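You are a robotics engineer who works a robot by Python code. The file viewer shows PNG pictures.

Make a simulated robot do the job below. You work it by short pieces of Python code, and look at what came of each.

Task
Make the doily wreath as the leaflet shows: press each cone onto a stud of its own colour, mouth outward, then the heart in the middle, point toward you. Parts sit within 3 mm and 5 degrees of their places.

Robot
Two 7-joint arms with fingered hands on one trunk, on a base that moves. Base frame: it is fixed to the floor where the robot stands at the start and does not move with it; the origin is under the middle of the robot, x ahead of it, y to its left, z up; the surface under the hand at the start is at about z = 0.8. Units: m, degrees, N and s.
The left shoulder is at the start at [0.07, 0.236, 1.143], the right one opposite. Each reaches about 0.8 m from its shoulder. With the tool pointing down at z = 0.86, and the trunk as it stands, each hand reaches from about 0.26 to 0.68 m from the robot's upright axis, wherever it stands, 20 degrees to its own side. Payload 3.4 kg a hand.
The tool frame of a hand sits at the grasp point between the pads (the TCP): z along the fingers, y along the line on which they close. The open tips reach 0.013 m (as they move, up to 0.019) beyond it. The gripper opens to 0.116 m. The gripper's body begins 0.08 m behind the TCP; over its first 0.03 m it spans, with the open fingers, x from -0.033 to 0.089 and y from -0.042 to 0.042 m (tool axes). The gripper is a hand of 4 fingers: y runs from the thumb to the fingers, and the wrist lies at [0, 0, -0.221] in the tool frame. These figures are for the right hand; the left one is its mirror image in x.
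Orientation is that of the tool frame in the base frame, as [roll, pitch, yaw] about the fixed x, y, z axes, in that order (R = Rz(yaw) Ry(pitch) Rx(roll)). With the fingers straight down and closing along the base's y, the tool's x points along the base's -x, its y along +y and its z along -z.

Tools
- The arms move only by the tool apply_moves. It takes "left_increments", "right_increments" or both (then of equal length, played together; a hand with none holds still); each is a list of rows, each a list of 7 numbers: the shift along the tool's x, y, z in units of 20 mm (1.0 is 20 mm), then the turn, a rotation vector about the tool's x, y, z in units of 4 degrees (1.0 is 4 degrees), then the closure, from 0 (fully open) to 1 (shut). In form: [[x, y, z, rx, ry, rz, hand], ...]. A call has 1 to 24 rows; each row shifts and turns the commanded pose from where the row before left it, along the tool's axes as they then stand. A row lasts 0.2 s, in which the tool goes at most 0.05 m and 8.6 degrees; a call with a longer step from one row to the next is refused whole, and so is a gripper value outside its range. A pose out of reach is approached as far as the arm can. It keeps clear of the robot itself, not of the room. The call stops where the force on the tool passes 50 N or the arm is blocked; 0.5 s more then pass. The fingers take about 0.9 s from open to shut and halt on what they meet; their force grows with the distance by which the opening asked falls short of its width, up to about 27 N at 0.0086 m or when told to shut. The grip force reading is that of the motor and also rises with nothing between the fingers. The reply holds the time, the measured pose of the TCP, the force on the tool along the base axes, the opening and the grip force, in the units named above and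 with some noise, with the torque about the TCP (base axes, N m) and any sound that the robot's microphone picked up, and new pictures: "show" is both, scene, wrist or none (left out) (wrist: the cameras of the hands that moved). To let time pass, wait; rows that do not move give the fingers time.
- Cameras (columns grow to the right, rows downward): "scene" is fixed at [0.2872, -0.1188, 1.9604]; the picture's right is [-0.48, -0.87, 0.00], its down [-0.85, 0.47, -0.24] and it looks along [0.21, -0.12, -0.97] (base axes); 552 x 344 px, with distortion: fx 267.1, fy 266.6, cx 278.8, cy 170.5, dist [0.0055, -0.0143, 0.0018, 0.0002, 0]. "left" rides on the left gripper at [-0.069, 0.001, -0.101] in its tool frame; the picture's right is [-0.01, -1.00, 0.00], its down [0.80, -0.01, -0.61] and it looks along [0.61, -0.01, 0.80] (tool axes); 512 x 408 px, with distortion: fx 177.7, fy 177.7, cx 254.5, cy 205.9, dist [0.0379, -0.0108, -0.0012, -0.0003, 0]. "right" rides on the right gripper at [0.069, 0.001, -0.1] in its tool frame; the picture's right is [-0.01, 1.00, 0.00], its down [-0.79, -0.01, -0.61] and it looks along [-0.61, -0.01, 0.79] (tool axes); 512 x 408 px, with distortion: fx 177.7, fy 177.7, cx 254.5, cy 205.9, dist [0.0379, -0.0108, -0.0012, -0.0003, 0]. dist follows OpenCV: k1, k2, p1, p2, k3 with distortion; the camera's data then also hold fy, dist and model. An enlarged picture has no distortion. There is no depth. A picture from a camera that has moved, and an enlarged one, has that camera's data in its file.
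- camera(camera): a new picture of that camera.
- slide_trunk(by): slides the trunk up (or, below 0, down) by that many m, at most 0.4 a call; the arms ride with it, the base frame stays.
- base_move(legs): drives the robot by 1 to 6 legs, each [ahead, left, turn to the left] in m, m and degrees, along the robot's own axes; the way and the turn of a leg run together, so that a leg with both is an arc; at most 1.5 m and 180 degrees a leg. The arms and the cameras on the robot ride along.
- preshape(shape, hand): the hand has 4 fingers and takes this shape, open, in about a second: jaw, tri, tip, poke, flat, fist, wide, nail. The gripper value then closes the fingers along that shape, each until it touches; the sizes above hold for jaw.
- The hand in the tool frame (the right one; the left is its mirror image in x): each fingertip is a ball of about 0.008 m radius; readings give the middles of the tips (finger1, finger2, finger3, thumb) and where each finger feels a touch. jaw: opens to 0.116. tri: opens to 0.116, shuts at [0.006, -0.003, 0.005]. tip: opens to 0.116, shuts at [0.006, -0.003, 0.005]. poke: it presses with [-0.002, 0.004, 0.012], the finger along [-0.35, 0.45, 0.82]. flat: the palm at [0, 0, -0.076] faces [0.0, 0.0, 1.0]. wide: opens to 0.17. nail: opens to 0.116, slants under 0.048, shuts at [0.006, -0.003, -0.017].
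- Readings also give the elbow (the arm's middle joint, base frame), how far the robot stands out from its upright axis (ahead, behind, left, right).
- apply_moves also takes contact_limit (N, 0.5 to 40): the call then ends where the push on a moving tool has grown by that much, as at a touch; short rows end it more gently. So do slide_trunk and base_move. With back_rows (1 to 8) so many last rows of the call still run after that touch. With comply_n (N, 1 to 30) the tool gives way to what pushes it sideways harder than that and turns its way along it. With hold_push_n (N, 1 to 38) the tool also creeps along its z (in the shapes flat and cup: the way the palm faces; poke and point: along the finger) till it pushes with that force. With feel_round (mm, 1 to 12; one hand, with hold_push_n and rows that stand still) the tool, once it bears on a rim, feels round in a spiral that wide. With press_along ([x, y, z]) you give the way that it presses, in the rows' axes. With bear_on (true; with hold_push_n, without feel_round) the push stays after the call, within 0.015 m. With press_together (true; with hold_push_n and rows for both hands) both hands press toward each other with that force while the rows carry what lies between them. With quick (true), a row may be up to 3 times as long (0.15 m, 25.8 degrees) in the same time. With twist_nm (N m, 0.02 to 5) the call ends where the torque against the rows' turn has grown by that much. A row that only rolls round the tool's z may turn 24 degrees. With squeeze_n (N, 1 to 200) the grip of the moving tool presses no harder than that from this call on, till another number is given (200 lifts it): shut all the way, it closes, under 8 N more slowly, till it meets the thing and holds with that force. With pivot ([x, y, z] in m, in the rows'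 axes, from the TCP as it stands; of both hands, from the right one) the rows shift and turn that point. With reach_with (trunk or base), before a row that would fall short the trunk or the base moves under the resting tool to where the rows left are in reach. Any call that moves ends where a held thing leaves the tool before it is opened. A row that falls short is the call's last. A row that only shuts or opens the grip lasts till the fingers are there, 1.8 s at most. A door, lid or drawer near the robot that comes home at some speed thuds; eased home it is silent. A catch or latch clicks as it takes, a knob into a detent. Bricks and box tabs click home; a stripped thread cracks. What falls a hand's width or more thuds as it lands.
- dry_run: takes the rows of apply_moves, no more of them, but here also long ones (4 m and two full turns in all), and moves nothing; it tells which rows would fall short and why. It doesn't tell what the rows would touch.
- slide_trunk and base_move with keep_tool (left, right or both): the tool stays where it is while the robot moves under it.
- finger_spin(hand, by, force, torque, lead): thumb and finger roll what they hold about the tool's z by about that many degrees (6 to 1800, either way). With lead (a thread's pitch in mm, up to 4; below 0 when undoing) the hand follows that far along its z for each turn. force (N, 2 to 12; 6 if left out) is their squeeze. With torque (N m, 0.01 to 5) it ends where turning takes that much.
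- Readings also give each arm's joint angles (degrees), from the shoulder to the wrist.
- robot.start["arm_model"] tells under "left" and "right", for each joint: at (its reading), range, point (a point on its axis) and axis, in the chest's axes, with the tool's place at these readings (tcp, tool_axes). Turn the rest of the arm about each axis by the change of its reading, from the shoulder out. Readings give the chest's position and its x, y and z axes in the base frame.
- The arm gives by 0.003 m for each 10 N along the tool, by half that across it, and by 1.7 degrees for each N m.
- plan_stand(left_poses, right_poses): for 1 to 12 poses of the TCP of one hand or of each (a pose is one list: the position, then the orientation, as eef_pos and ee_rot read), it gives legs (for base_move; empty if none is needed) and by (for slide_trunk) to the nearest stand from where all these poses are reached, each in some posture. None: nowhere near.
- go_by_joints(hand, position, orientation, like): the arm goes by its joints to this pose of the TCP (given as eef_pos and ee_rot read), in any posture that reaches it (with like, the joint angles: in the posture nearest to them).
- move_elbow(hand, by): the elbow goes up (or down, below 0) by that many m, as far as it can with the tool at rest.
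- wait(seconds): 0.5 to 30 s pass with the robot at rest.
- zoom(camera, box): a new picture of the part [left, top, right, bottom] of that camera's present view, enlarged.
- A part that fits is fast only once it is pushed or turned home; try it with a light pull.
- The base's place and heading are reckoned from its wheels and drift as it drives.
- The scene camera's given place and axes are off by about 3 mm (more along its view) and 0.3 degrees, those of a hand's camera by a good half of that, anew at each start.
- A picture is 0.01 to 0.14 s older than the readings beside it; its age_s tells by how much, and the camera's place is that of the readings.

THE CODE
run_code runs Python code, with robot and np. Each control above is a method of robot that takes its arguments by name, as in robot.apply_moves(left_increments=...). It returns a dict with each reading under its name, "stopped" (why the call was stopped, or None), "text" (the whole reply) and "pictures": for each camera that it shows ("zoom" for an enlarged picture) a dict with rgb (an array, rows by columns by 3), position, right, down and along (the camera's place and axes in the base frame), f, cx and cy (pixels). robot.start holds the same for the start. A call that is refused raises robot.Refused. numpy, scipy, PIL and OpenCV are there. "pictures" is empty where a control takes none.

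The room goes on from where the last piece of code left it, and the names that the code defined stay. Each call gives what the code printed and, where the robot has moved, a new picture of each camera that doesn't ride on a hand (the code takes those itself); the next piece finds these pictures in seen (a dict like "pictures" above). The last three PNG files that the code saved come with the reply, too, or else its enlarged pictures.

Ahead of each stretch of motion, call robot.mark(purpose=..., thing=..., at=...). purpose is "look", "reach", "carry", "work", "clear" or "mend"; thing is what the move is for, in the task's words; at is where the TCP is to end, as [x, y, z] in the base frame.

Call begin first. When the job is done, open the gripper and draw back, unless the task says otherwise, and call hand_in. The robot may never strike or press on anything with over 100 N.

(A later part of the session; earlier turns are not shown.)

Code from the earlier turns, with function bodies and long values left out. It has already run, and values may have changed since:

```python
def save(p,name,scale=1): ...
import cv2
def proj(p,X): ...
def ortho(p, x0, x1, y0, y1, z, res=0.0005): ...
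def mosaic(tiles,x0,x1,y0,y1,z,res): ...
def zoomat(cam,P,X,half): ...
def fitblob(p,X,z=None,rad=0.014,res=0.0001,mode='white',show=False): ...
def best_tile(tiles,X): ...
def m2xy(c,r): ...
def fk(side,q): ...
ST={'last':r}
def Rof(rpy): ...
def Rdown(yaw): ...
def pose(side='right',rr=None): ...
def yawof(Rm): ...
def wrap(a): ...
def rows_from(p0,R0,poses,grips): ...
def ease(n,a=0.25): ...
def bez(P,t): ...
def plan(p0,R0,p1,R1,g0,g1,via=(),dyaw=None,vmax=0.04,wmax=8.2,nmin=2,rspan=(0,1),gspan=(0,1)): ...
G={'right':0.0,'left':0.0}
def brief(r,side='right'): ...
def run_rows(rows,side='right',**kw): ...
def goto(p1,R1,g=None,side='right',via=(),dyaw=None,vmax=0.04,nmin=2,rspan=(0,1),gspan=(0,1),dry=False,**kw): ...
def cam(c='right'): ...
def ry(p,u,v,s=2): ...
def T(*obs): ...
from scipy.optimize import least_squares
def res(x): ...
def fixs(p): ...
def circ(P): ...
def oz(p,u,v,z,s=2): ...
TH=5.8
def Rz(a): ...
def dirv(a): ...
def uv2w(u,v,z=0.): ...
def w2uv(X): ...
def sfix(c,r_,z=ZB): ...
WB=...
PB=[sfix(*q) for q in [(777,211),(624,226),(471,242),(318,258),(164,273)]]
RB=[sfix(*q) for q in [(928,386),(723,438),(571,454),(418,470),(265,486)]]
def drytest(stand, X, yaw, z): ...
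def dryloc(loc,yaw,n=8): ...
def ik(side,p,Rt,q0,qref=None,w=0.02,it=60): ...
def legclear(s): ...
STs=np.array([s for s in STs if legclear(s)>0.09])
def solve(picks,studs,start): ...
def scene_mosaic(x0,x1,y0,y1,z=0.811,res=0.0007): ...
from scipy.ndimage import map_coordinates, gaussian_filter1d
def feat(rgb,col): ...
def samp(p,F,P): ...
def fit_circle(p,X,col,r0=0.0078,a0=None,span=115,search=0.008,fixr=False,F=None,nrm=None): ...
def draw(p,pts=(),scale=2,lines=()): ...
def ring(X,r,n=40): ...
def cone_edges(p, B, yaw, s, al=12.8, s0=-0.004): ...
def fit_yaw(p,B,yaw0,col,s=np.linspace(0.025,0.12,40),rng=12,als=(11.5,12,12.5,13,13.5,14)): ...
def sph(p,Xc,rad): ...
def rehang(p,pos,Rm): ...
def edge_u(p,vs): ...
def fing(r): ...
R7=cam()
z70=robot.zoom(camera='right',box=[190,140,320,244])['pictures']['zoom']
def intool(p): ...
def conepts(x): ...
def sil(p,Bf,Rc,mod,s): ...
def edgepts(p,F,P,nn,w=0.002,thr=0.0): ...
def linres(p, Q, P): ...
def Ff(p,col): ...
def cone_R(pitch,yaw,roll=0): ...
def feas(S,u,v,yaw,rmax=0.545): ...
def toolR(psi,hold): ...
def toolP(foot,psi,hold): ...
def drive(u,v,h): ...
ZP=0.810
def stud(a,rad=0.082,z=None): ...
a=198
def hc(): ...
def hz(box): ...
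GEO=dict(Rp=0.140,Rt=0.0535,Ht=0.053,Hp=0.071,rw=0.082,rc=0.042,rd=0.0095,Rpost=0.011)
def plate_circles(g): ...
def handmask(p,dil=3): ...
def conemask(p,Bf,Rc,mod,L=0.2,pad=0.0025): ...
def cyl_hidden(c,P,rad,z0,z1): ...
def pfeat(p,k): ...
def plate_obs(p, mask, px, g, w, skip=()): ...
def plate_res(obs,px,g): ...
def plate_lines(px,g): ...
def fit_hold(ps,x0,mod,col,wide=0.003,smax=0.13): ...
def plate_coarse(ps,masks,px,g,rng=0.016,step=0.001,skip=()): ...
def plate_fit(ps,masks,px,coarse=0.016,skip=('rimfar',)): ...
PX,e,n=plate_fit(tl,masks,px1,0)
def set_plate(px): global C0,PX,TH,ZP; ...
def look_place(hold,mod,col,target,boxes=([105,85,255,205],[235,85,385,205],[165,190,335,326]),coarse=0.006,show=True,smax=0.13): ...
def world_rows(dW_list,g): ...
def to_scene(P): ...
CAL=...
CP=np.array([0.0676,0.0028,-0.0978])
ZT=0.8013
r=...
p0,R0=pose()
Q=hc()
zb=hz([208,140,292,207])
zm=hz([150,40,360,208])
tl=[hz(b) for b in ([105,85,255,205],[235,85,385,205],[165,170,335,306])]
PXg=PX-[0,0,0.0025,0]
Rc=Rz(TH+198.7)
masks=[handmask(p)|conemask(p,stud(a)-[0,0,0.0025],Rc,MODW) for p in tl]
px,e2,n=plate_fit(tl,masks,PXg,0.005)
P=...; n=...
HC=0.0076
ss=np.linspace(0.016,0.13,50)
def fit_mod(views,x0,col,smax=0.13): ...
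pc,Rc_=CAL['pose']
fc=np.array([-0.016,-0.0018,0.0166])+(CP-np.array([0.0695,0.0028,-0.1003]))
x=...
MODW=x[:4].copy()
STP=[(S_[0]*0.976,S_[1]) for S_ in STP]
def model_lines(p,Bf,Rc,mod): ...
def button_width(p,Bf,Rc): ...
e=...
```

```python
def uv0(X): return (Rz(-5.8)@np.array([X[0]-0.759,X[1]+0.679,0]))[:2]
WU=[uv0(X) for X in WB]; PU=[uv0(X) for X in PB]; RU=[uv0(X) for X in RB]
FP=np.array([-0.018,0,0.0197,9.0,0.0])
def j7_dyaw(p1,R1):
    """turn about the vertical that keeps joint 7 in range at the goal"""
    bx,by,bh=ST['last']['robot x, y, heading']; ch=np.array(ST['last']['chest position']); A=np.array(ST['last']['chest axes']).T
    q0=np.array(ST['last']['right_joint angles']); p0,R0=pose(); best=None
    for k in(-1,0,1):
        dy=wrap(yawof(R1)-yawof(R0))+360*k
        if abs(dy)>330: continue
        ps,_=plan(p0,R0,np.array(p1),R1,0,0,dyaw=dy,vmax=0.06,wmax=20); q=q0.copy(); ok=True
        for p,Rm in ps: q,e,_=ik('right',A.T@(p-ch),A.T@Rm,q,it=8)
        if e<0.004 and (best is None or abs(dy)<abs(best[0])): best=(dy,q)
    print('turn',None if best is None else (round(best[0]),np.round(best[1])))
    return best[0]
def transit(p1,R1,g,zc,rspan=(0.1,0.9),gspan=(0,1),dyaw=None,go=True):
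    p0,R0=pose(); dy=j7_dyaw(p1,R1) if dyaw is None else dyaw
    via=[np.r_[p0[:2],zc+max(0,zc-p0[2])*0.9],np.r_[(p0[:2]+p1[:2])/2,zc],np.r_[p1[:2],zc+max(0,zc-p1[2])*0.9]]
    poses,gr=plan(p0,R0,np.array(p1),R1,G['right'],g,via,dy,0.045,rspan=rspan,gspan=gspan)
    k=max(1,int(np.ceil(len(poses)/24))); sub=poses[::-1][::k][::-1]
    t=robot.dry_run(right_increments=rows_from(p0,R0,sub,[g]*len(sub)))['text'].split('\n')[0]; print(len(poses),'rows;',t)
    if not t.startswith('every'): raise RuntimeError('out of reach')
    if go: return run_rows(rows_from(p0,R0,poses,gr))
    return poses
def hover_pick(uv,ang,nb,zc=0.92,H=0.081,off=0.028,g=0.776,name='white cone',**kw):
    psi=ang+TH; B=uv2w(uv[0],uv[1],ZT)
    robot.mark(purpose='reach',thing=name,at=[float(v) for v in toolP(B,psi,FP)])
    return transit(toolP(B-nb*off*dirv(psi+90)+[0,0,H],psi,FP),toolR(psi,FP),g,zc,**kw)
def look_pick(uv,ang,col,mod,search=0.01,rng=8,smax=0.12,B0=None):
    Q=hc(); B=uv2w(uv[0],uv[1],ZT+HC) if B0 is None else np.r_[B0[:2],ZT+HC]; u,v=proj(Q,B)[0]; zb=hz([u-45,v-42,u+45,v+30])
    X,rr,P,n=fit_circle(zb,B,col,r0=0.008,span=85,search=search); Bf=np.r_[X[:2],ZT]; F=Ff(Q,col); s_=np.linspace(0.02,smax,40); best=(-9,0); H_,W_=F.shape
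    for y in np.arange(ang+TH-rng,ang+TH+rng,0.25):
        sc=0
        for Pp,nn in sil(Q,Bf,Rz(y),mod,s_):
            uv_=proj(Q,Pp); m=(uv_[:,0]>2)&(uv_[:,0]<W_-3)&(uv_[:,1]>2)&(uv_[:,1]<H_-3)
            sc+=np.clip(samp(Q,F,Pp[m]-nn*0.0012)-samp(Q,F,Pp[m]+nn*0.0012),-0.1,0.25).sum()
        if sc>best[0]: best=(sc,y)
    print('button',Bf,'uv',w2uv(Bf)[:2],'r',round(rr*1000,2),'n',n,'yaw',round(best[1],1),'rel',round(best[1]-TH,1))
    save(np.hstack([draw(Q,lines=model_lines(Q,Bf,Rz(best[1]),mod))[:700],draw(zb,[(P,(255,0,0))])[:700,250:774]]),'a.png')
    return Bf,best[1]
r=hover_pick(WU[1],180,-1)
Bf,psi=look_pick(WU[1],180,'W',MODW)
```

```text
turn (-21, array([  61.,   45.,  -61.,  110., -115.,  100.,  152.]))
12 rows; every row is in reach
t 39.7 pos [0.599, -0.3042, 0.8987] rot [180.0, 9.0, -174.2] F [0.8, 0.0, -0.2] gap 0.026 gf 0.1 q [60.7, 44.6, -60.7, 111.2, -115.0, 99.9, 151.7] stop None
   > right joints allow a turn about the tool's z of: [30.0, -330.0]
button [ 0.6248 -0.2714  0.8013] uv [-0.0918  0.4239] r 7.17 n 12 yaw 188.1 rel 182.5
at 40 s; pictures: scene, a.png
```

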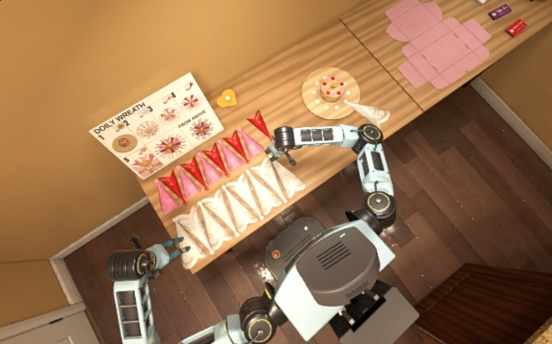

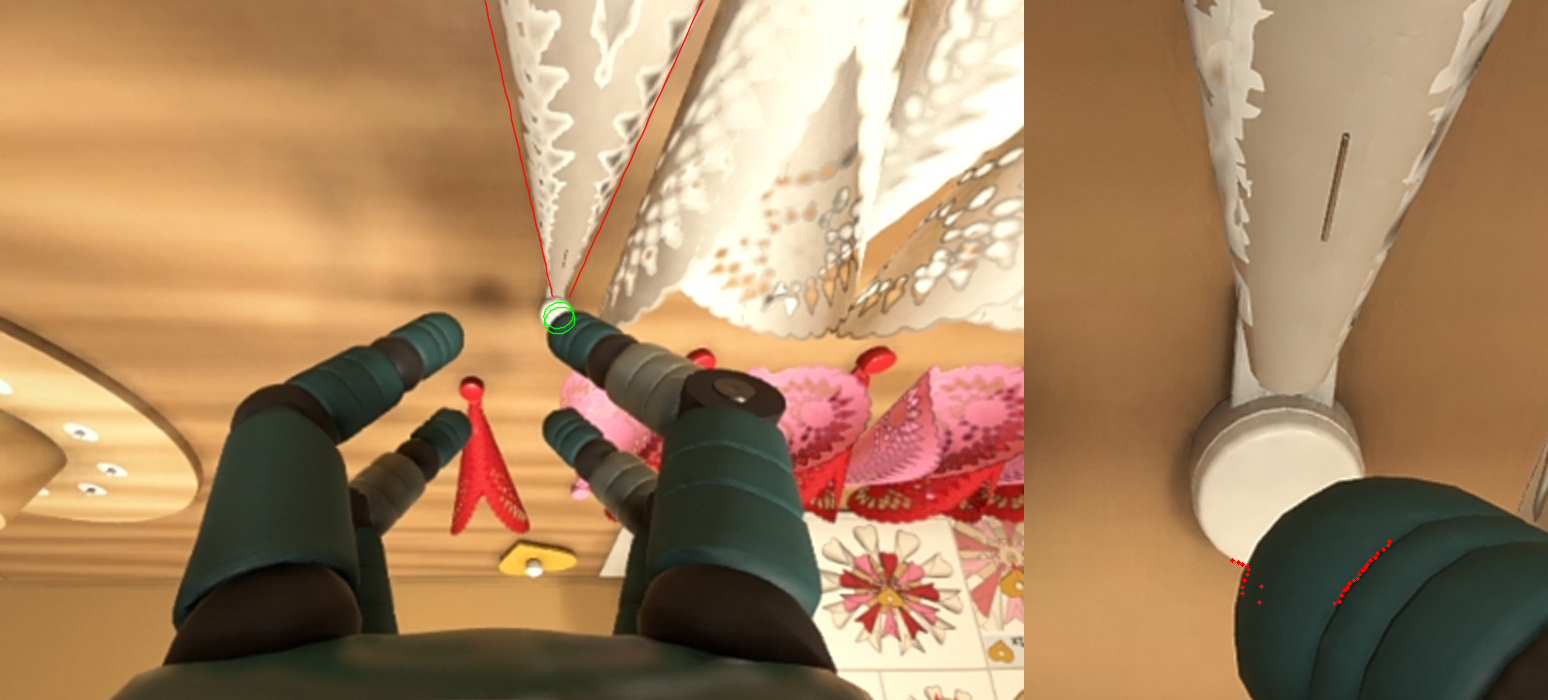

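```python
Q=hc(); B=uv2w(*WU[1],ZT+HC); u,v=proj(Q,B)[0]; zb=hz([u-45,v-42,u+45,v+30])
def ring_from_pts(p,pts,h,r_):
    P=np.array([oz(p,*q,ZT+h) for q in pts]); s=least_squares(lambda x:np.hypot(P[:,0]-x[0],P[:,1]-x[1])-r_,P[:,:2].mean(0)+0.003*(P[0,:2]-p['position'][:2])/0.1); print('res',s.fun*1000); return np.r_[s.x,ZT]
Bf=ring_from_pts(zb,[(1189-774,480),(1283-774,409),(1364-774,476),(1213-774,432),(1340-774,428)],0.0058,0.0085)
def yaw_pick(Q,Bf,y0,col,mod,rng=8,smax=0.12):
    F=Ff(Q,col); s_=np.linspace(0.02,smax,40); best=(-9,0); H_,W_=F.shape
    for y in np.arange(y0-rng,y0+rng,0.25):
        sc=0
        for Pp,nn in sil(Q,Bf,Rz(y),mod,s_):
            uv_=proj(Q,Pp); m=(uv_[:,0]>2)&(uv_[:,0]<W_-3)&(uv_[:,1]>2)&(uv_[:,1]<H_-3)
            sc+=np.clip(samp(Q,F,Pp[m]-nn*0.0015)-samp(Q,F,Pp[m]+nn*0.0015),-0.1,0.25).sum()
        if sc>best[0]: best=(sc,y)
    return best[1]
psi=yaw_pick(Q,Bf,180+TH,'W',MODW); print(Bf,w2uv(Bf),psi-TH)
save(np.hstack([draw(Q,lines=model_lines(Q,Bf,Rz(psi),MODW))[:700],draw(zb,lines=model_lines(zb,Bf,Rz(psi),MODW))[:700,250:774]]),'a.png')
```

```text
res [-0.009  -0.1951  0.1858  0.2571 -0.0039]
[ 0.6202 -0.275   0.8013] [-0.0968  0.4208  0.8013] 179.5
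at 40 s; pictures: a.png
```

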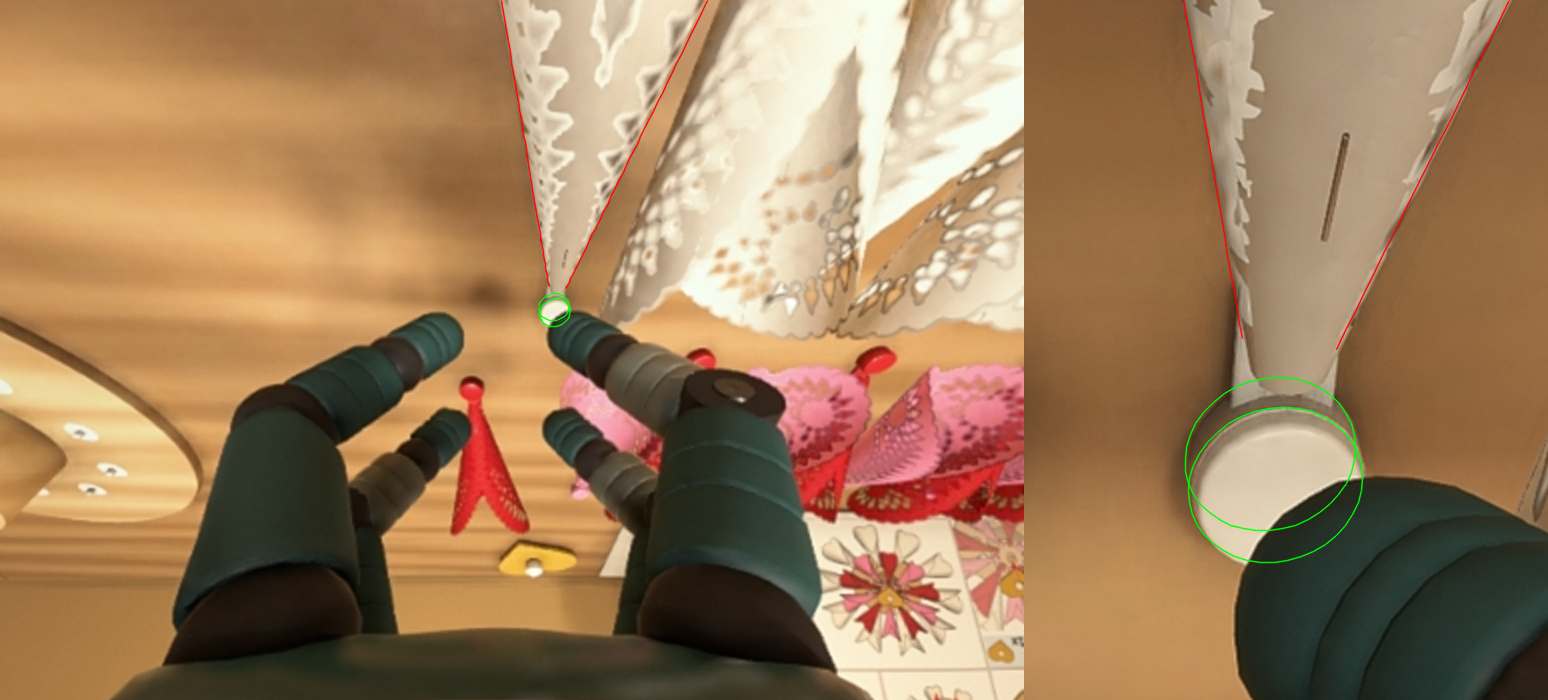

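```python
def side_path(Bf,psi,nb,way,g):
    p0,R0=pose(); Rt=toolR(psi,FP)
    ps=[(toolP(Bf+nb*l/1000*dirv(psi+90)+[0,0,(H-8.7)/1000],psi,FP),Rt) for l,H in way]
    return rows_from(p0,R0,ps,[g]*len(ps) if np.isscalar(g) else g)
rows=side_path(Bf,psi,-1,[(-28,78),(-26,58),(-23,42),(-17,33),(-8,31.5),(0,30),(5,27),(3,21),(0,15)],0.776)
r=run_rows(rows[:3]); r=run_rows(rows[3:],contact_limit=4); fing(r)
Bf2,psi2=look_pick(None or WU[1],180,'W',MODW,search=0.005,B0=Bf,rng=4)
p0,R0=pose(); print('foot in tool',R0.T@(Bf2-p0))
save(scene_mosaic(0.33,0.75,-0.40,0.1,res=0.0006),'b.png')
```

```text
t 40.9 pos [0.5991, -0.2985, 0.8504] rot [180.0, 8.9, -175.1] F [0.8, 0.0, 0.5] gap 0.026 gf 0.0 q [56.4, 43.6, -63.9, 108.5, -120.2, 94.5, 152.1] stop None
   > right joints allow a turn about the tool's z of: [20.0, -330.0]
t 43.4 pos [0.5998, -0.2759, 0.8222] rot [179.9, 8.9, -175.1] F [0.4, 0.0, 0.6] gap 0.0255 gf 0.0 q [56.7, 39.6, -68.2, 105.0, -122.6, 91.5, 154.1] stop None
   > right joints allow a turn about the tool's z of: [40.0, -330.0]
   tips [[0.0188, 0.0215, 0.0051], [-0.0193, 0.0214, 0.0052], [-0.0181, -0.0207, 0.0056], [0.0194, -0.0212, 0.0033]] touch None
button [ 0.6204 -0.2732  0.8013] uv [-0.0964  0.4225] r 7.95 n 48 yaw 185.6 rel 180.0
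foot in tool [-0.0173  0.0008  0.0239]
at 43 s; pictures: scene, a.png, b.png
```

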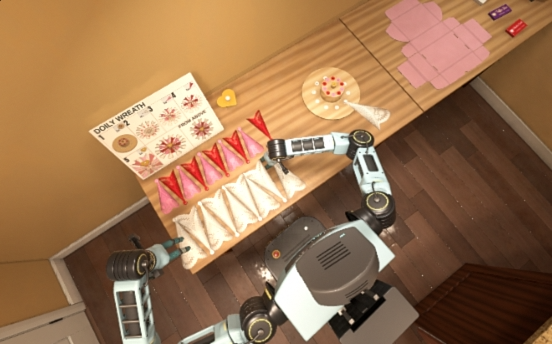

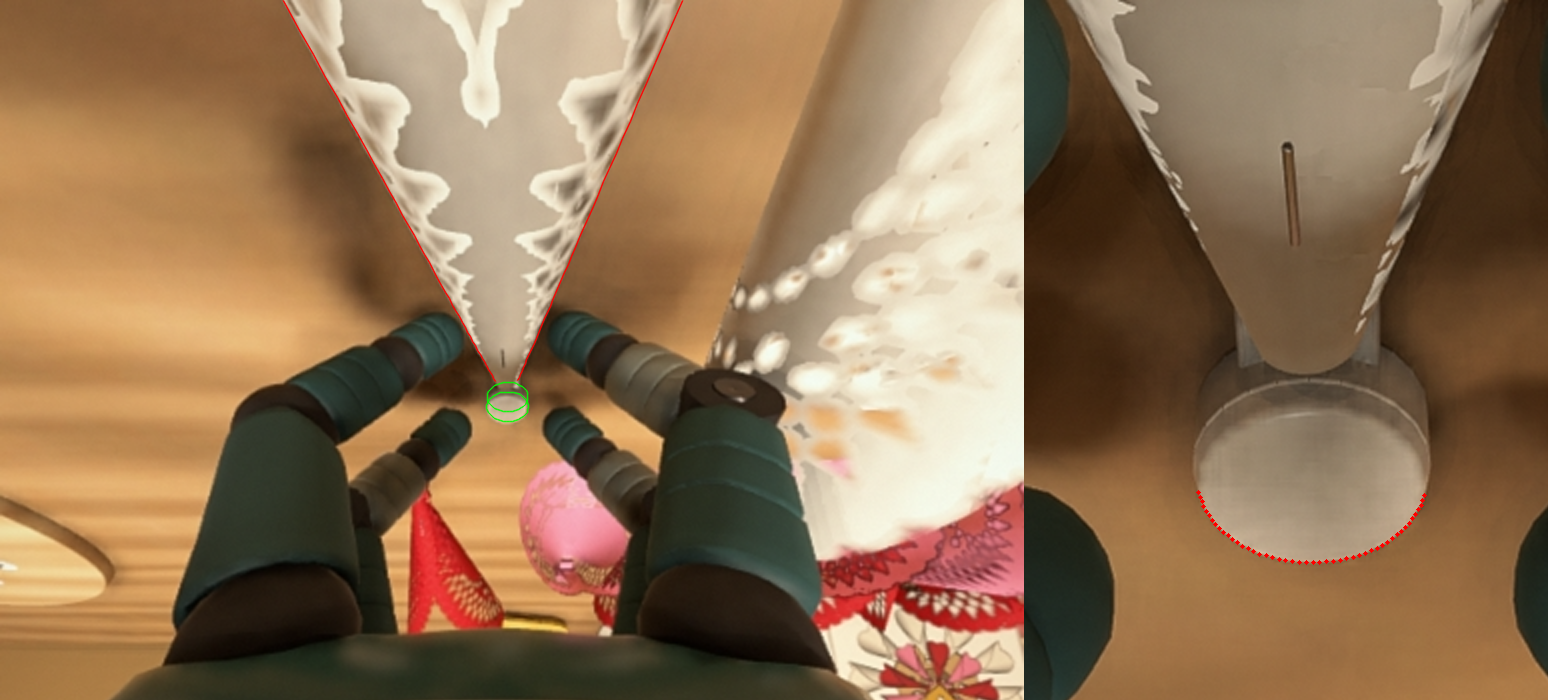

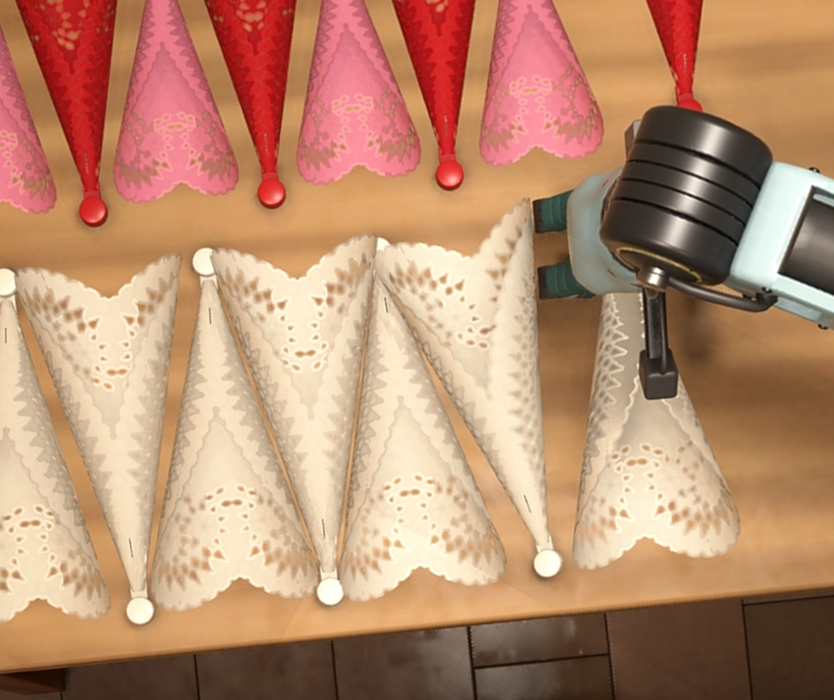

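```python
def down_and_close(Bf,psi,g=None,squeeze=12):
    g=G['right'] if g is None else g
    p0,R0=pose(); Rt=toolR(psi,FP); tp=toolP(Bf,psi,FP)
    n=max(1,int(np.ceil((p0[2]-tp[2]-0.002)/0.004)))
    ps=[(p0+(tp+[0,0,0.002]-p0)*(k+1)/n,Rt) for k in range(n)]+[(tp+[0,0,z],Rt) for z in (0.0005,-0.001,-0.0025,-0.004)]
    r=run_rows(rows_from(p0,R0,ps,[g]*len(ps)),contact_limit=2.5); print('   touch z',r['right_eef_pos'][2],'planned',round(tp[2],4))
    r=run_rows(world_rows([[0,0,0.0007]],g+0.02)+[[0,0,0,0,0,0,1.0]]*3,squeeze_n=squeeze); fing(r); return r
def look_hold(h0,mod,col,smax=0.13,show=True):
    Q=intool(cam()); zm=intool(robot.zoom(camera='right',box=[150,60,360,228])['pictures']['zoom']); zz=intool(robot.zoom(camera='right',box=[222,168,282,216])['pictures']['zoom'])
    h,e=fit_hold([Q,zm],h0,mod,col,0.004,smax); Rc=cone_R(*h[3:]); bw=button_width(zz,h[:3],Rc)
    print('hold',h,round(e,2),'button half widths',np.round([b[0]*1000 for b in bw],2),np.round([b[1] for b in bw],3))
    if show: save(np.hstack([draw(Q,lines=model_lines(Q,h[:3],Rc,mod))[:800,150:874],draw(zz,lines=model_lines(zz,h[:3],Rc,mod))[:800,100:924]]),'a.png')
    return h
r=down_and_close(Bf2,psi2)
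h=look_hold(FP,MODW,'W')
```

```text
t 45.0 pos [0.5991, -0.2733, 0.8177] rot [-179.8, 9.1, -174.1] F [-0.1, -0.1, 0.8] gap 0.0255 gf 0.1 q [56.5, 39.3, -68.7, 104.8, -123.3, 91.1, 153.5] stop stopped in row 5 (right hand): the force on the tool changed by as much as was asked; the commanded pose now lies on the row's line, as far along as the tool got
   > right joints allow a turn about the tool's z of: [20.0, -330.0]
   > stopped in row 5 (right hand): the force on the tool changed by as much as was asked; the commanded pose now lies on the row's line, as far along as the tool got
   touch z 0.8177 planned 0.8179
t 46.9 pos [0.5984, -0.2743, 0.8189] rot [-179.6, 9.2, -174.1] F [-0.4, -0.3, 1.6] gap 0.0121 gf 8.2 q [56.5, 39.3, -68.7, 105.0, -123.4, 91.2, 153.7] stop None
   > right_touch: [[0.0195, 0.0112, 0.0045], -, -, [0.0198, -0.0103, 0.0036]]
   > right joints allow a turn about the tool's z of: [20.0, -330.0]
   tips [[0.0197, 0.0167, 0.0045], [-0.0192, 0.0053, 0.004], [-0.019, -0.0061, 0.0036], [0.0195, -0.0152, 0.004]] touch [[0.0195, 0.0112, 0.0045], None, None, [0.0198, -0.0103, 0.0036]]
hold [-0.0157  0.0001  0.0198 10.3259 -2.2687] 0.06 button half widths [8.4  8.52] [0.184 0.341]
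at 47 s; pictures: scene, a.png
```

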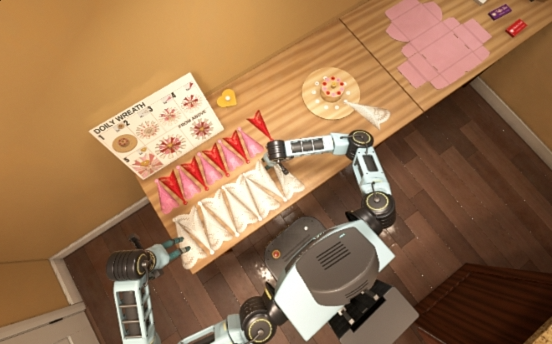

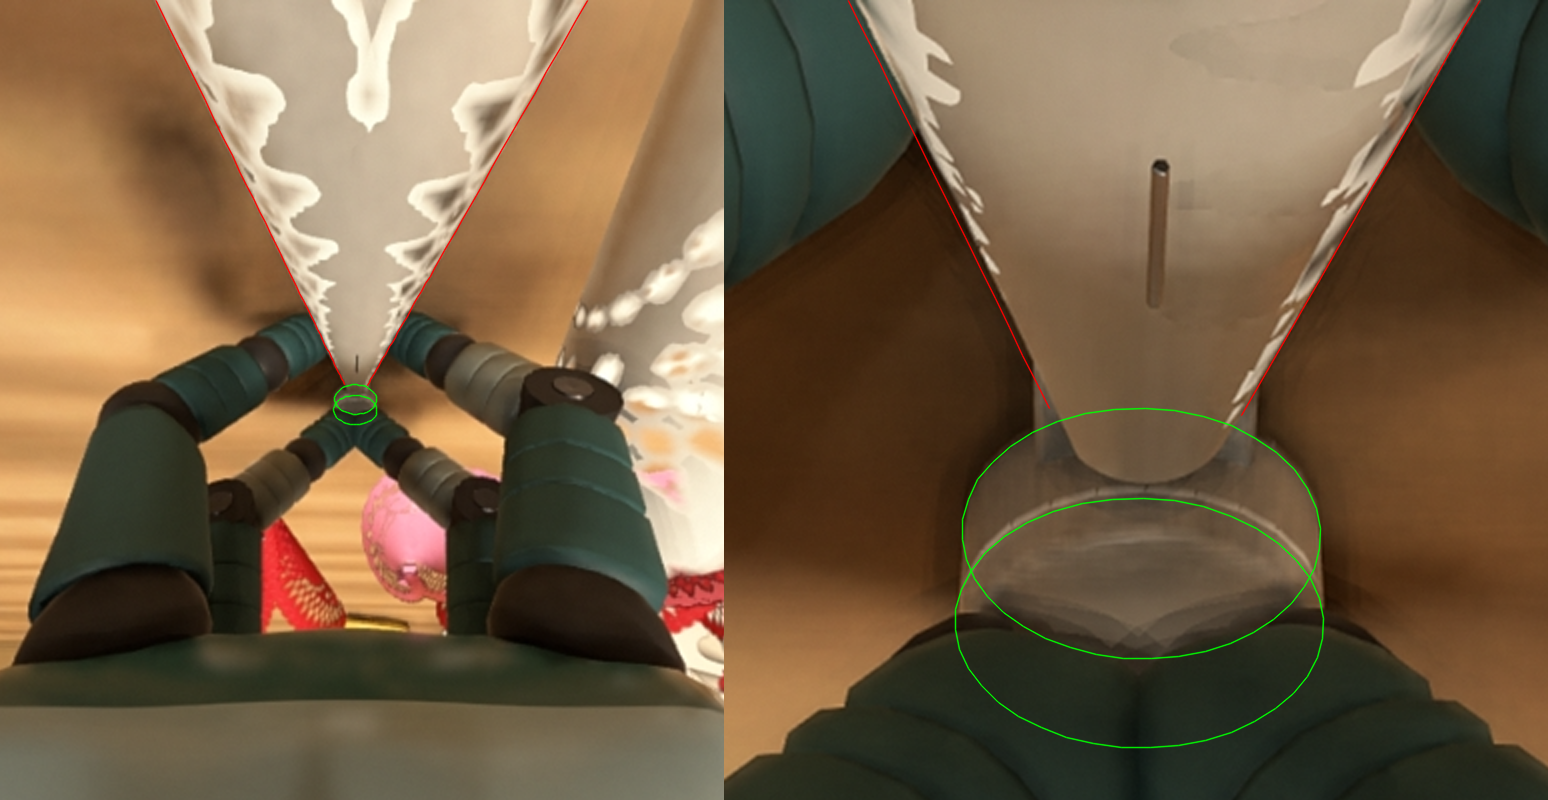

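```python
def refine_button(p,h,zprior=None):
    h=np.array(h,float); Rc=cone_R(*h[3:]); G_=cv2.GaussianBlur(np.log(p['rgb'].astype(float).sum(2)+20),(0,0),0.8); o_=p['position']
    an=np.radians(np.r_[np.linspace(-62,-12,22),np.linspace(12,62,22)]); E=np.stack([np.cos(an),np.sin(an),0*an],1)
    up=Rc[:,2]; info=[]
    for it in range(2):
        los=h[:3]+0.004*up-o_; L=np.linalg.norm(los); los/=L; lat=Rc[:,1]-los*(Rc[:,1]@los); lat/=np.linalg.norm(lat); ver=np.cross(los,lat)
        ds=np.linspace(-0.0016,0.0016,65) if it==0 else np.linspace(-0.0004,0.0004,33); base=(0.0085*E+[0,0,0.0057])@Rc.T+h[:3]
        P=base[None]+ds[:,None,None]*ver; rid=samp(p,G_,P)-0.5*(samp(p,G_,P+0.0003*up)+samp(p,G_,P-0.0003*up)); sc=np.clip(rid,-0.05,0.15).mean(1)
        h[:3]+=ds[sc.argmax()]*ver; bw=button_width(p,h[:3],Rc); wdt=bw[0][0]+bw[1][0]; okw=min(bw[0][1],bw[1][1])>0.025 and abs(wdt-0.01693)<0.0005
        if okw: h[:3]+=Rc[:,1]*(bw[0][0]-bw[1][0]+0.00005)/2
        dl=L*(0.01693/wdt-1) if okw else 0
        if it==0: continue
        zw=h[2]+dl*los[2]; zf_=h[2] if zprior is None else zprior; zn=0.5*(zw+zf_) if okw else zf_
        h[:3]+=los*(zn-h[2])/los[2]
        info=f'seam {sc.max():.3f} width {wdt*1000:.2f} ok {okw} z by width {zw:.4f}'
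    return h,info
def look_hold(h0,mod,col,smax=0.13,show=True,zprior=None):
    Q=intool(cam()); zm=intool(robot.zoom(camera='right',box=[150,60,360,228])['pictures']['zoom']); zz=intool(robot.zoom(camera='right',box=[222,168,282,216])['pictures']['zoom'])
    h,e=fit_hold([Q,zm],h0,mod,col,0.004,smax); h2,info=refine_button(zz,h,zprior); Rc=cone_R(*h2[3:])
    print('hold',h,round(e,2),'->',h2[:3],info)
    if show: save(np.hstack([draw(Q,lines=model_lines(Q,h2[:3],Rc,mod))[:800,150:874],draw(zz,lines=model_lines(zz,h2[:3],Rc,mod))[:800,100:924]]),'a.png')
    return h2
print(refine_button(intool(CAL['zz']),[-0.0181,-0.0018,0.019,8.0,-2.27]),fc)
h=look_hold(FP,MODW,'W')
def wpick(i): a=0 if i%2==0 else 180; q=WU[i]+0.055*dirv(a)[:2]; return (q[0],q[1],a)
def cur_stand(): bx,by,bh=ST['last']['robot x, y, heading']; q=w2uv([bx,by]); return np.array([q[0],q[1],bh-TH])
free=[a_ for a_ in range(18,360,36) if a_!=198]
cs=cur_stand(); print(cs); STs[np.argmin(np.hypot(STs[:,0]-cs[0],STs[:,1]-cs[1])+np.abs(STs[:,2]-cs[2])*0.005)]=cs
sol=solve([(None,None,180)]+[wpick(i) for i in (2,3,4,9,8,7,6,5)],[(*(0.135*dirv(a_))[:2],a_) for a_ in free],cs)
```

```text
(array([-0.0181, -0.0018,  0.0191,  8.    , -2.27  ]), 'seam 0.110 width 16.90 ok True z by width 0.0192') [-0.0179 -0.0018  0.0191]
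hold [-0.0158  0.0001  0.0198 10.2961 -2.2713] 0.07 -> [-0.0156  0.0001  0.0201] seam 0.122 width 16.90 ok True z by width 0.0202
[-0.6076  0.5283  4.8136]
cost 5.269958
1 pick at [-0.58  0.4  25.  ] [0. 0. 0.] -> stud 270 at [-0.58  0.4  25.  ] [  0.3   -0.73 -18.91]
2 pick at [-0.58  0.4  25.  ] [ 0.34 -0.06 22.71] -> stud 306 at [-0.46  0.4  25.  ] [  0.27  -0.69 -45.18]
3 pick at [-0.46  0.4  25.  ] [   0.34    0.   -152.27] -> stud 342 at [-0.46  0.4  25.  ] [  0.35  -0.65 -69.95]
4 pick at [-0.58  0.5  15.  ] [ 0.35  0.02 16.79] -> stud 234 at [-0.58  0.5  15.  ] [ 0.33 -0.72 10.49]
5 pick at [-0.7  0.8 15. ] [  0.56  -0.03 154.08] -> stud 126 at [-0.62  0.65 25.  ] [  0.26  -0.72 127.35]
6 pick at [-0.62  0.65 25.  ] [ 0.42  0.03 13.63] -> stud 162 at [-0.62  0.65 15.  ] [ 0.32 -0.71 83.55]
7 pick at [-0.66  0.7   5.  ] [  0.51   0.05 154.61] -> stud 54 at [-0.54  0.55 25.  ] [   0.38   -0.66 -145.42]
8 pick at [-0.54  0.55 25.  ] [ 0.34  0.04 28.95] -> stud 18 at [-0.46  0.5  25.  ] [   0.34   -0.66 -109.46]
9 pick at [-0.46  0.5  25.  ] [   0.35    0.02 -153.07] -> stud 90 at [-0.46  0.5  25.  ] [   0.26   -0.53 -154.91]
at 47 s; pictures: a.png
```

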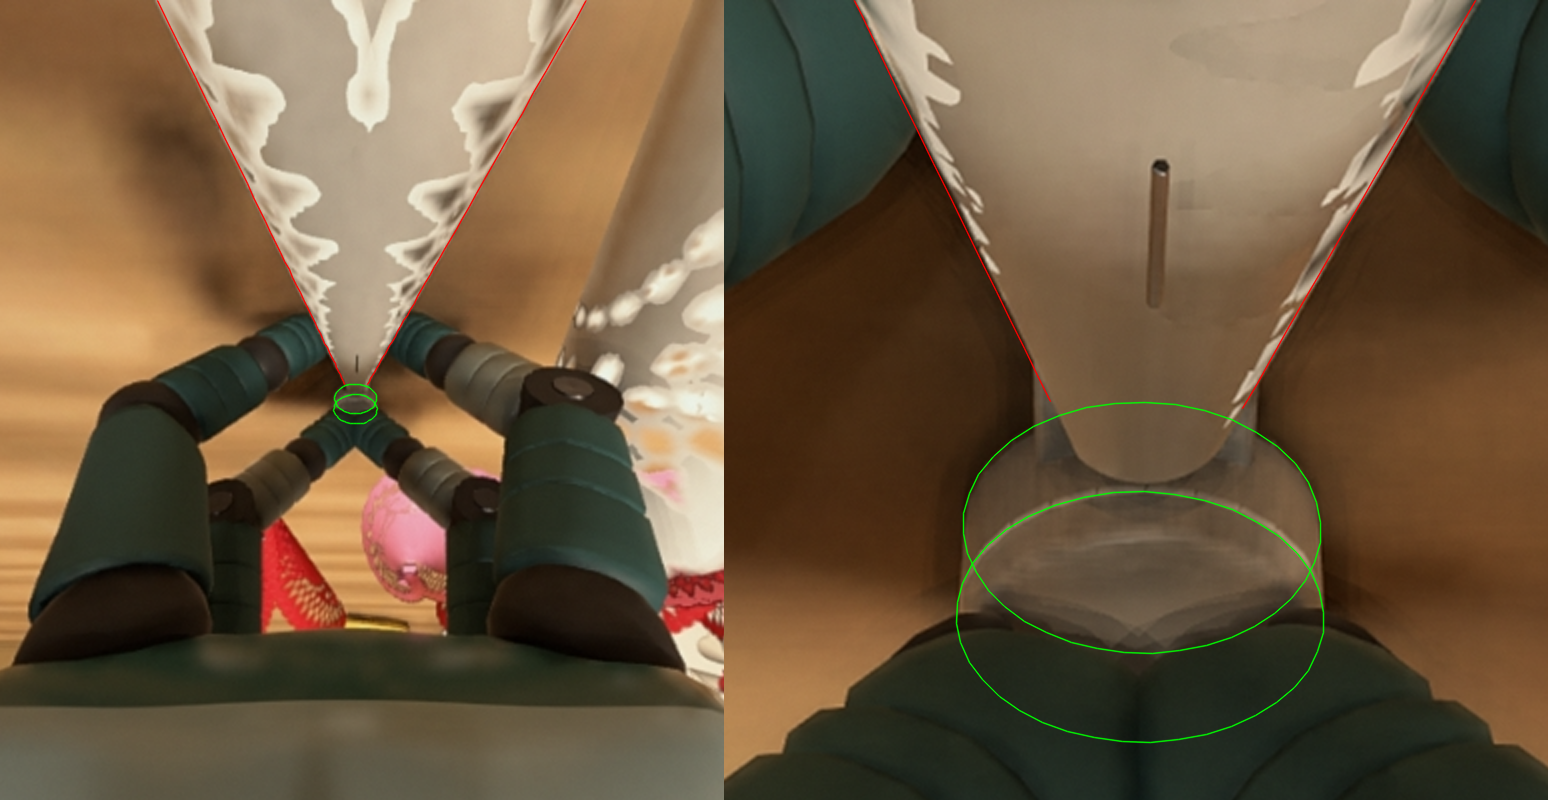

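```python
def lift(z,side=(0,0,0),name='white cone',at=None,first=0.0025):
    p0,R0=pose(); robot.mark(purpose='carry',thing=name,at=[float(v) for v in at])
    dz=z-p0[2]; fr=[first/dz,0.12,0.32,0.58,0.83,1.0]
    ps=[(p0+np.array([0,0,dz*f])+np.array(side)*min(1,f*2),R0) for f in fr]
    r=run_rows(rows_from(p0,R0,ps,[1.0]*len(ps))); fing(r); return r
a=270
r=lift(0.925,side=0.015*dirv(TH-90),at=toolP(stud(a),a+TH,h))
h=look_hold(h,MODW,'W')
```

```text
t 48.7 pos [0.5997, -0.2905, 0.9253] rot [-179.6, 9.1, -174.1] F [-0.2, 0.1, 0.4] gap 0.0131 gf 5.5 q [65.3, 41.6, -60.6, 109.8, -112.5, 103.5, 153.4] stop None
   > right_touch: [[0.02, 0.0124, 0.0034], -, -, [0.0201, -0.0102, 0.0033]]
   > right joints allow a turn about the tool's z of: [20.0, -330.0]
   tips [[0.0197, 0.0167, 0.0045], [-0.0192, 0.0053, 0.004], [-0.019, -0.0061, 0.0036], [0.0188, -0.0156, 0.0041]] touch [[0.02, 0.0124, 0.0034], None, None, [0.0201, -0.0102, 0.0033]]
hold [-0.014   0.0008  0.0202 12.0037 -1.3765] 0.12 -> [-0.015   0.0007  0.0207] seam 0.137 width 16.70 ok True z by width 0.0215
at 49 s; pictures: scene, a.png
```

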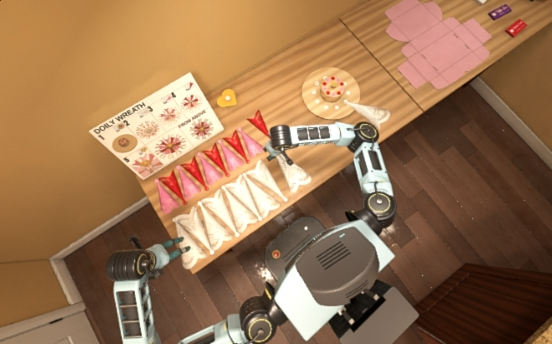

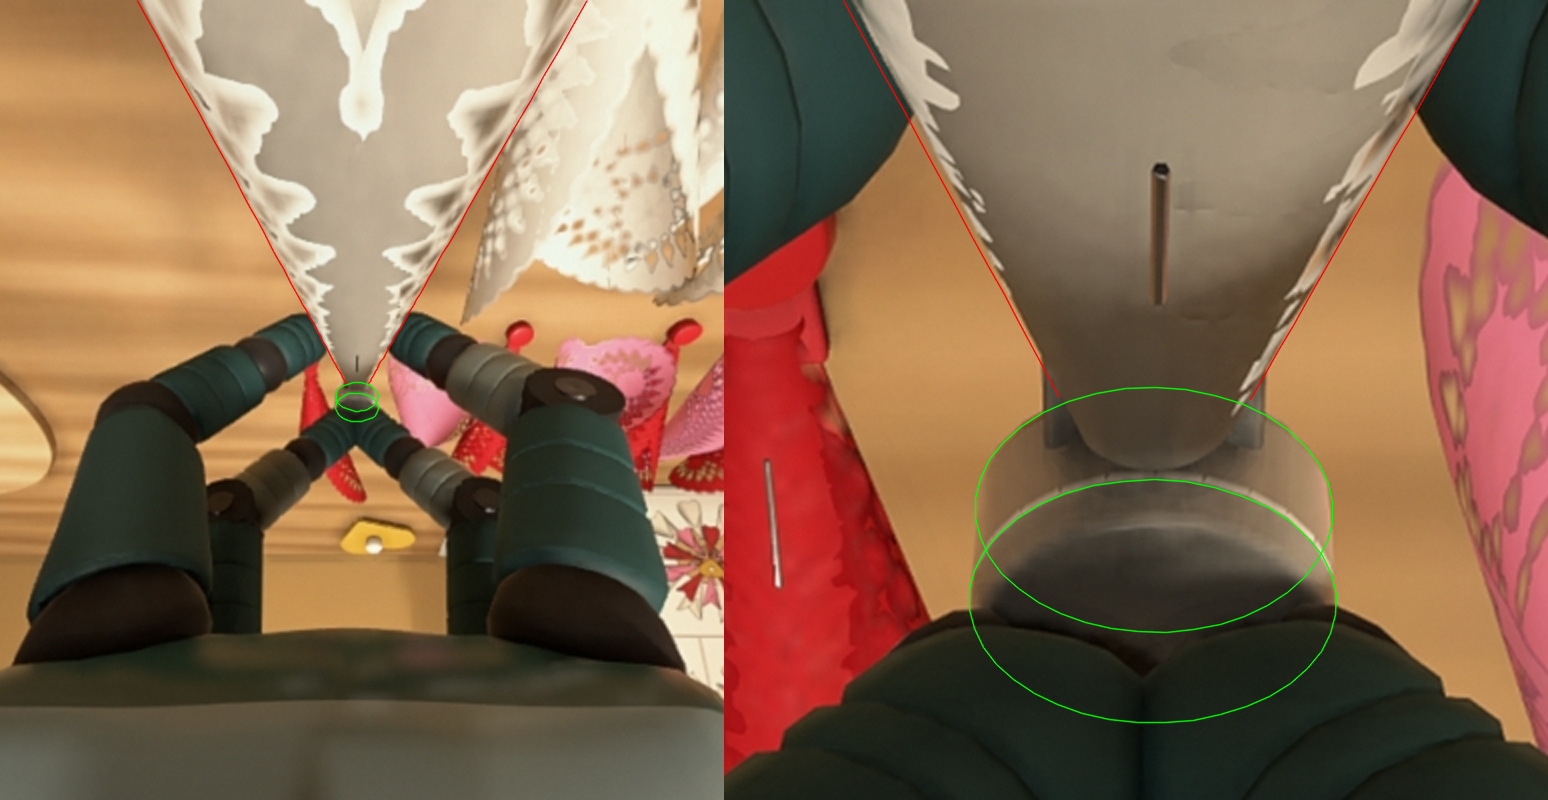

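```python
def hover_place(target,a,h,zc,up=0.03,**kw):
    psi=a+TH; return transit(toolP(target+[0,0,up],psi,h),toolR(psi,h),1.0,zc,**kw)
def look_place(h0,mod,col,target,coarse=0.006,smax=0.13,zprior=None,boxes=([105,85,255,205],[235,85,385,205],[165,180,335,316]),skip=('rimfar',),extra=None):
    p0,R0=pose(); h=look_hold(h0,mod,col,smax,False,zprior); Q=hc(); foot=p0+R0@h[:3]; Rc=R0@cone_R(*h[3:])
    tl=[hz(b) for b in boxes]; masks=[handmask(p)|conemask(p,foot,Rc,mod) for p in tl]
    for p,m in zip(tl,masks):
        for (aa,cc) in PLACED: m|=conemask(p,seat(aa,cc),Rz(aa+TH),MODW if cc=='W' else MODC,0.2 if cc=='W' else 0.15,0.004)
    px,e2,n=plate_fit(tl,masks,PX,coarse,skip=skip+tuple(('w' if cc=='W' else 'c')+str(aa) for aa,cc in PLACED)); print('plate',px,round(e2,3),n,'moved',np.round((px-PX)[:3]*1000,1)); set_plate(px)
    tg=target(); d=Rz(-yawof(Rc))@(foot-tg)*1000
    print('foot - stud (along, left, up) mm',np.round(d,2),'cone yaw rel plate',round((yawof(Rc)-TH)%360,1),'pitch',round(np.degrees(np.arcsin(Rc[2,0])),1),'roll',round(np.degrees(np.arcsin(Rc[2,1])),1))
    zz=hz([222,164,282,212]); A=draw(Q,lines=plate_lines(px,GEO)+model_lines(Q,foot,Rc,mod)); B_=draw(zz,lines=model_lines(zz,foot,Rc,mod)+[(ring(tg,0.0094),(0,255,255))])
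    save(np.hstack([A[100:700,150:874],B_[150:750,200:824]]),'a.png')
    return h,foot,Rc
def seat(a,col): return stud(a) if col=='W' else stud(a,0.042,ZP+GEO['Ht'])
PLACED=[(198,'W')]; MODC=MODW.copy()
r=drive(-0.58,0.38,22)
r=hover_place(stud(a),a,h,0.935,up=0.03); fing(r)
h,foot,Rc=look_place(h,MODW,'W',lambda:stud(a),coarse=0.018)
```

```text
base [0.1453, -0.3663, 26.7] wanted [ 0.1433 -0.3626] 27.58635266073333
t 50.2 pos [0.6404, -0.2918, 0.9256] rot [-179.6, 9.2, -157.4] F [0.4, -0.2, 0.5] gap 0.0126 gf 5.1 q [65.3, 41.6, -60.7, 109.8, -112.5, 103.5, 153.4] stop None
   > right_touch: [[0.0195, 0.0121, 0.0045], -, -, [0.0202, -0.0101, 0.0027]]
turn (74, array([ 49.,  83., -57.,  49., -77.,  85., -17.]))
14 rows; every row is in reach
t 54.4 pos [0.769, -0.7825, 0.8569] rot [-179.7, 12.0, -82.9] F [0.1, 0.3, -0.8] gap 0.0123 gf 5.4 q [45.4, 83.5, -52.1, 51.0, -77.6, 84.9, -15.6] stop None
   > right_touch: [[0.0197, 0.0103, 0.0043], -, -, [0.0193, -0.0095, 0.003]]
   > right joints allow a turn about the tool's z of: [180.0, -150.0]
   tips [[0.0197, 0.0167, 0.0045], [-0.0192, 0.0053, 0.004], [-0.0188, -0.0068, 0.0034], [0.019, -0.015, 0.0037]] touch [[0.0197, 0.0103, 0.0043], None, None, [0.0193, -0.0095, 0.003]]
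hold [-0.0144  0.0008  0.0209 11.7707 -1.2334] 0.12 -> [-0.0141  0.0009  0.0207] seam 0.059 width 17.00 ok True z by width 0.0205
plate [ 0.7521 -0.6915  0.81    5.2682] 0.091 196 moved [-5.5 -7.2 -0.8]
foot - stud (along, left, up) mm [-7.85  7.24 29.61] cone yaw rel plate 270.6 pitch -0.2 roll 0.0
at 54 s; pictures: scene, a.png
```

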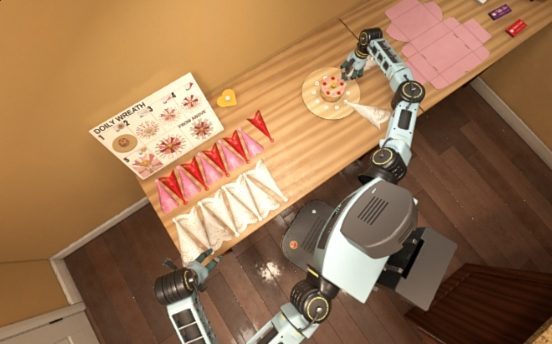

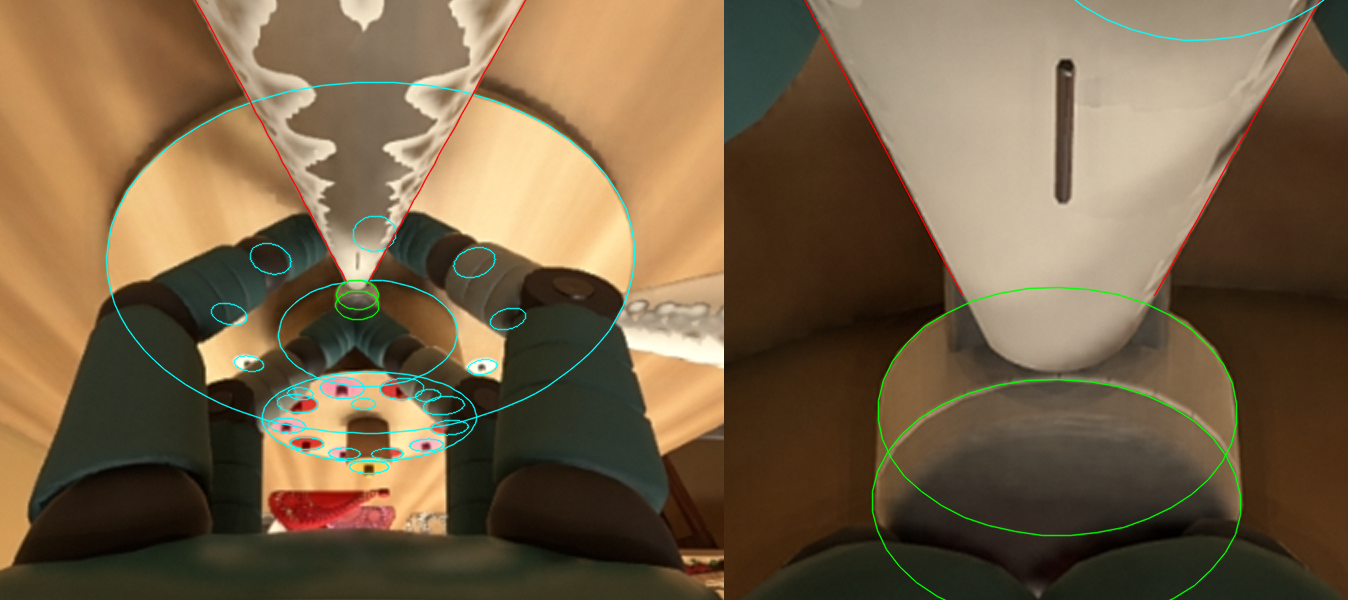

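```python
def near_place(target,a,h,up=0.0075):
    psi=a+TH; tp=toolP(target+[0,0,up],psi,h); return goto(tp,toolR(psi,h),vmax=0.012,via=[tp+[0,0,0.012]])
r=near_place(stud(a),a,h)
h,foot,Rc=look_place(h,MODW,'W',lambda:stud(a))
```

```text
t 55.5 pos [0.7633, -0.793, 0.8341] rot [-180.0, 12.3, -83.4] F [0.0, 0.2, 0.1] gap 0.0123 gf 5.2 q [41.8, 83.5, -53.5, 49.4, -74.2, 81.4, -17.8] stop None
   > right_touch: [[0.02, 0.0105, 0.0045], -, -, [0.0206, -0.0101, 0.0029]]
   > right joints allow a turn about the tool's z of: [190.0, -150.0]
hold [-0.014   0.0006  0.0208 11.9808 -1.4353] 0.11 -> [-0.0139  0.0008  0.0206] seam 0.046 width 16.98 ok True z by width 0.0204
plate [ 0.7535 -0.692   0.8103  5.2585] 0.056 264 moved [ 1.4 -0.5  0.3]
foot - stud (along, left, up) mm [ 1.49 -0.7   6.68] cone yaw rel plate 269.9 pitch -0.3 roll -0.3
at 56 s; pictures: scene, a.png
```

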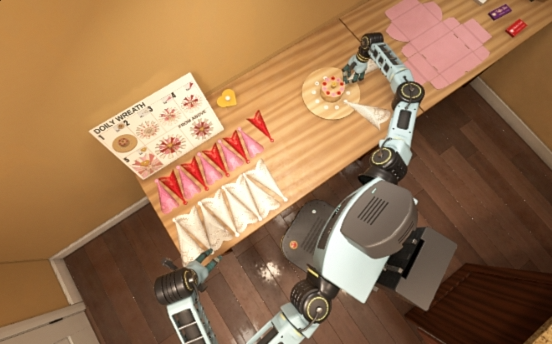

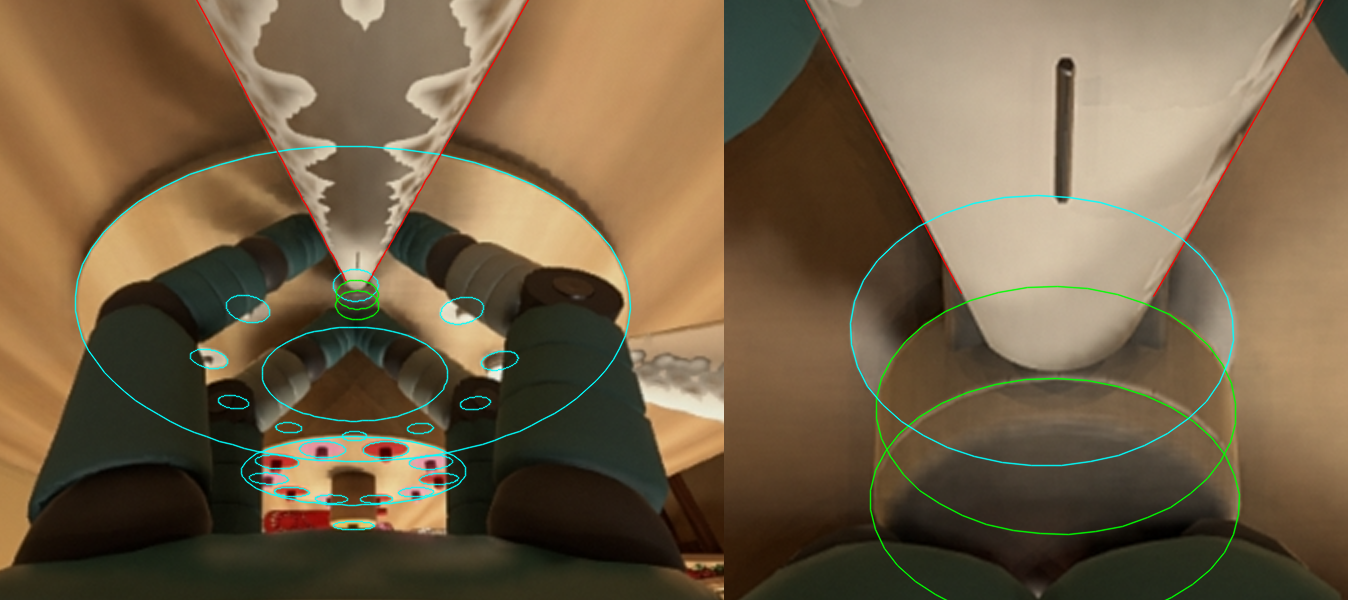

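```python
def press(target,foot,name='white cone',limit=9,extra=0.006):
    d=target-foot; n=int(np.ceil((-d[2]+extra)/0.0015))
    robot.mark(purpose='work',thing=name,at=[float(v) for v in pose()[0]+d])
    r=run_rows(world_rows([[d[0],d[1],-0.0003]]+[[0,0,-0.0015]]*n,1.0),contact_limit=limit); fing(r)
    return r,'snap' in r['text']
r,ok=press(stud(a),foot); print('SNAP',ok)
h,foot,Rc=look_place(h,MODW,'W',lambda:stud(a))
```

```text
t 58.0 pos [0.7626, -0.7932, 0.827] rot [-179.9, 12.3, -83.4] F [0.8, -1.3, 1.3] gap 0.0122 gf 11.9 q [41.2, 83.0, -53.6, 49.1, -73.9, 80.6, -18.0] stop stopped in row 10 (right hand): the force on the tool changed by as much as was asked; the commanded pose now lies on the row's line, as far along as the tool got
   > right_touch: [[0.02, 0.0112, 0.0028], -, -, [0.0195, -0.0096, 0.0032]]
   > right joints allow a turn about the tool's z of: [190.0, -150.0]
   > heard: snap
   > stopped in row 10 (right hand): the force on the tool changed by as much as was asked; the commanded pose now lies on the row's line, as far along as the tool got
   tips [[0.0188, 0.0164, 0.0037], [-0.0192, 0.0053, 0.004], [-0.0187, -0.0062, 0.0046], [0.019, -0.015, 0.0037]] touch [[0.02, 0.0112, 0.0028], None, None, [0.0195, -0.0096, 0.0032]]
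SNAP True
hold [-0.0139  0.0001  0.0206 12.0953 -1.7639] 0.1 -> [-0.0141  0.0002  0.0208] seam 0.108 width 16.88 ok True z by width 0.0210
plate [ 0.7529 -0.6936  0.8096  5.2689] 0.061 236 moved [-0.6 -1.6 -0.7]
foot - stud (along, left, up) mm [-0.06 -0.03  0.07] cone yaw rel plate 269.6 pitch -0.2 roll -0.3
at 58 s; pictures: scene, a.png
```

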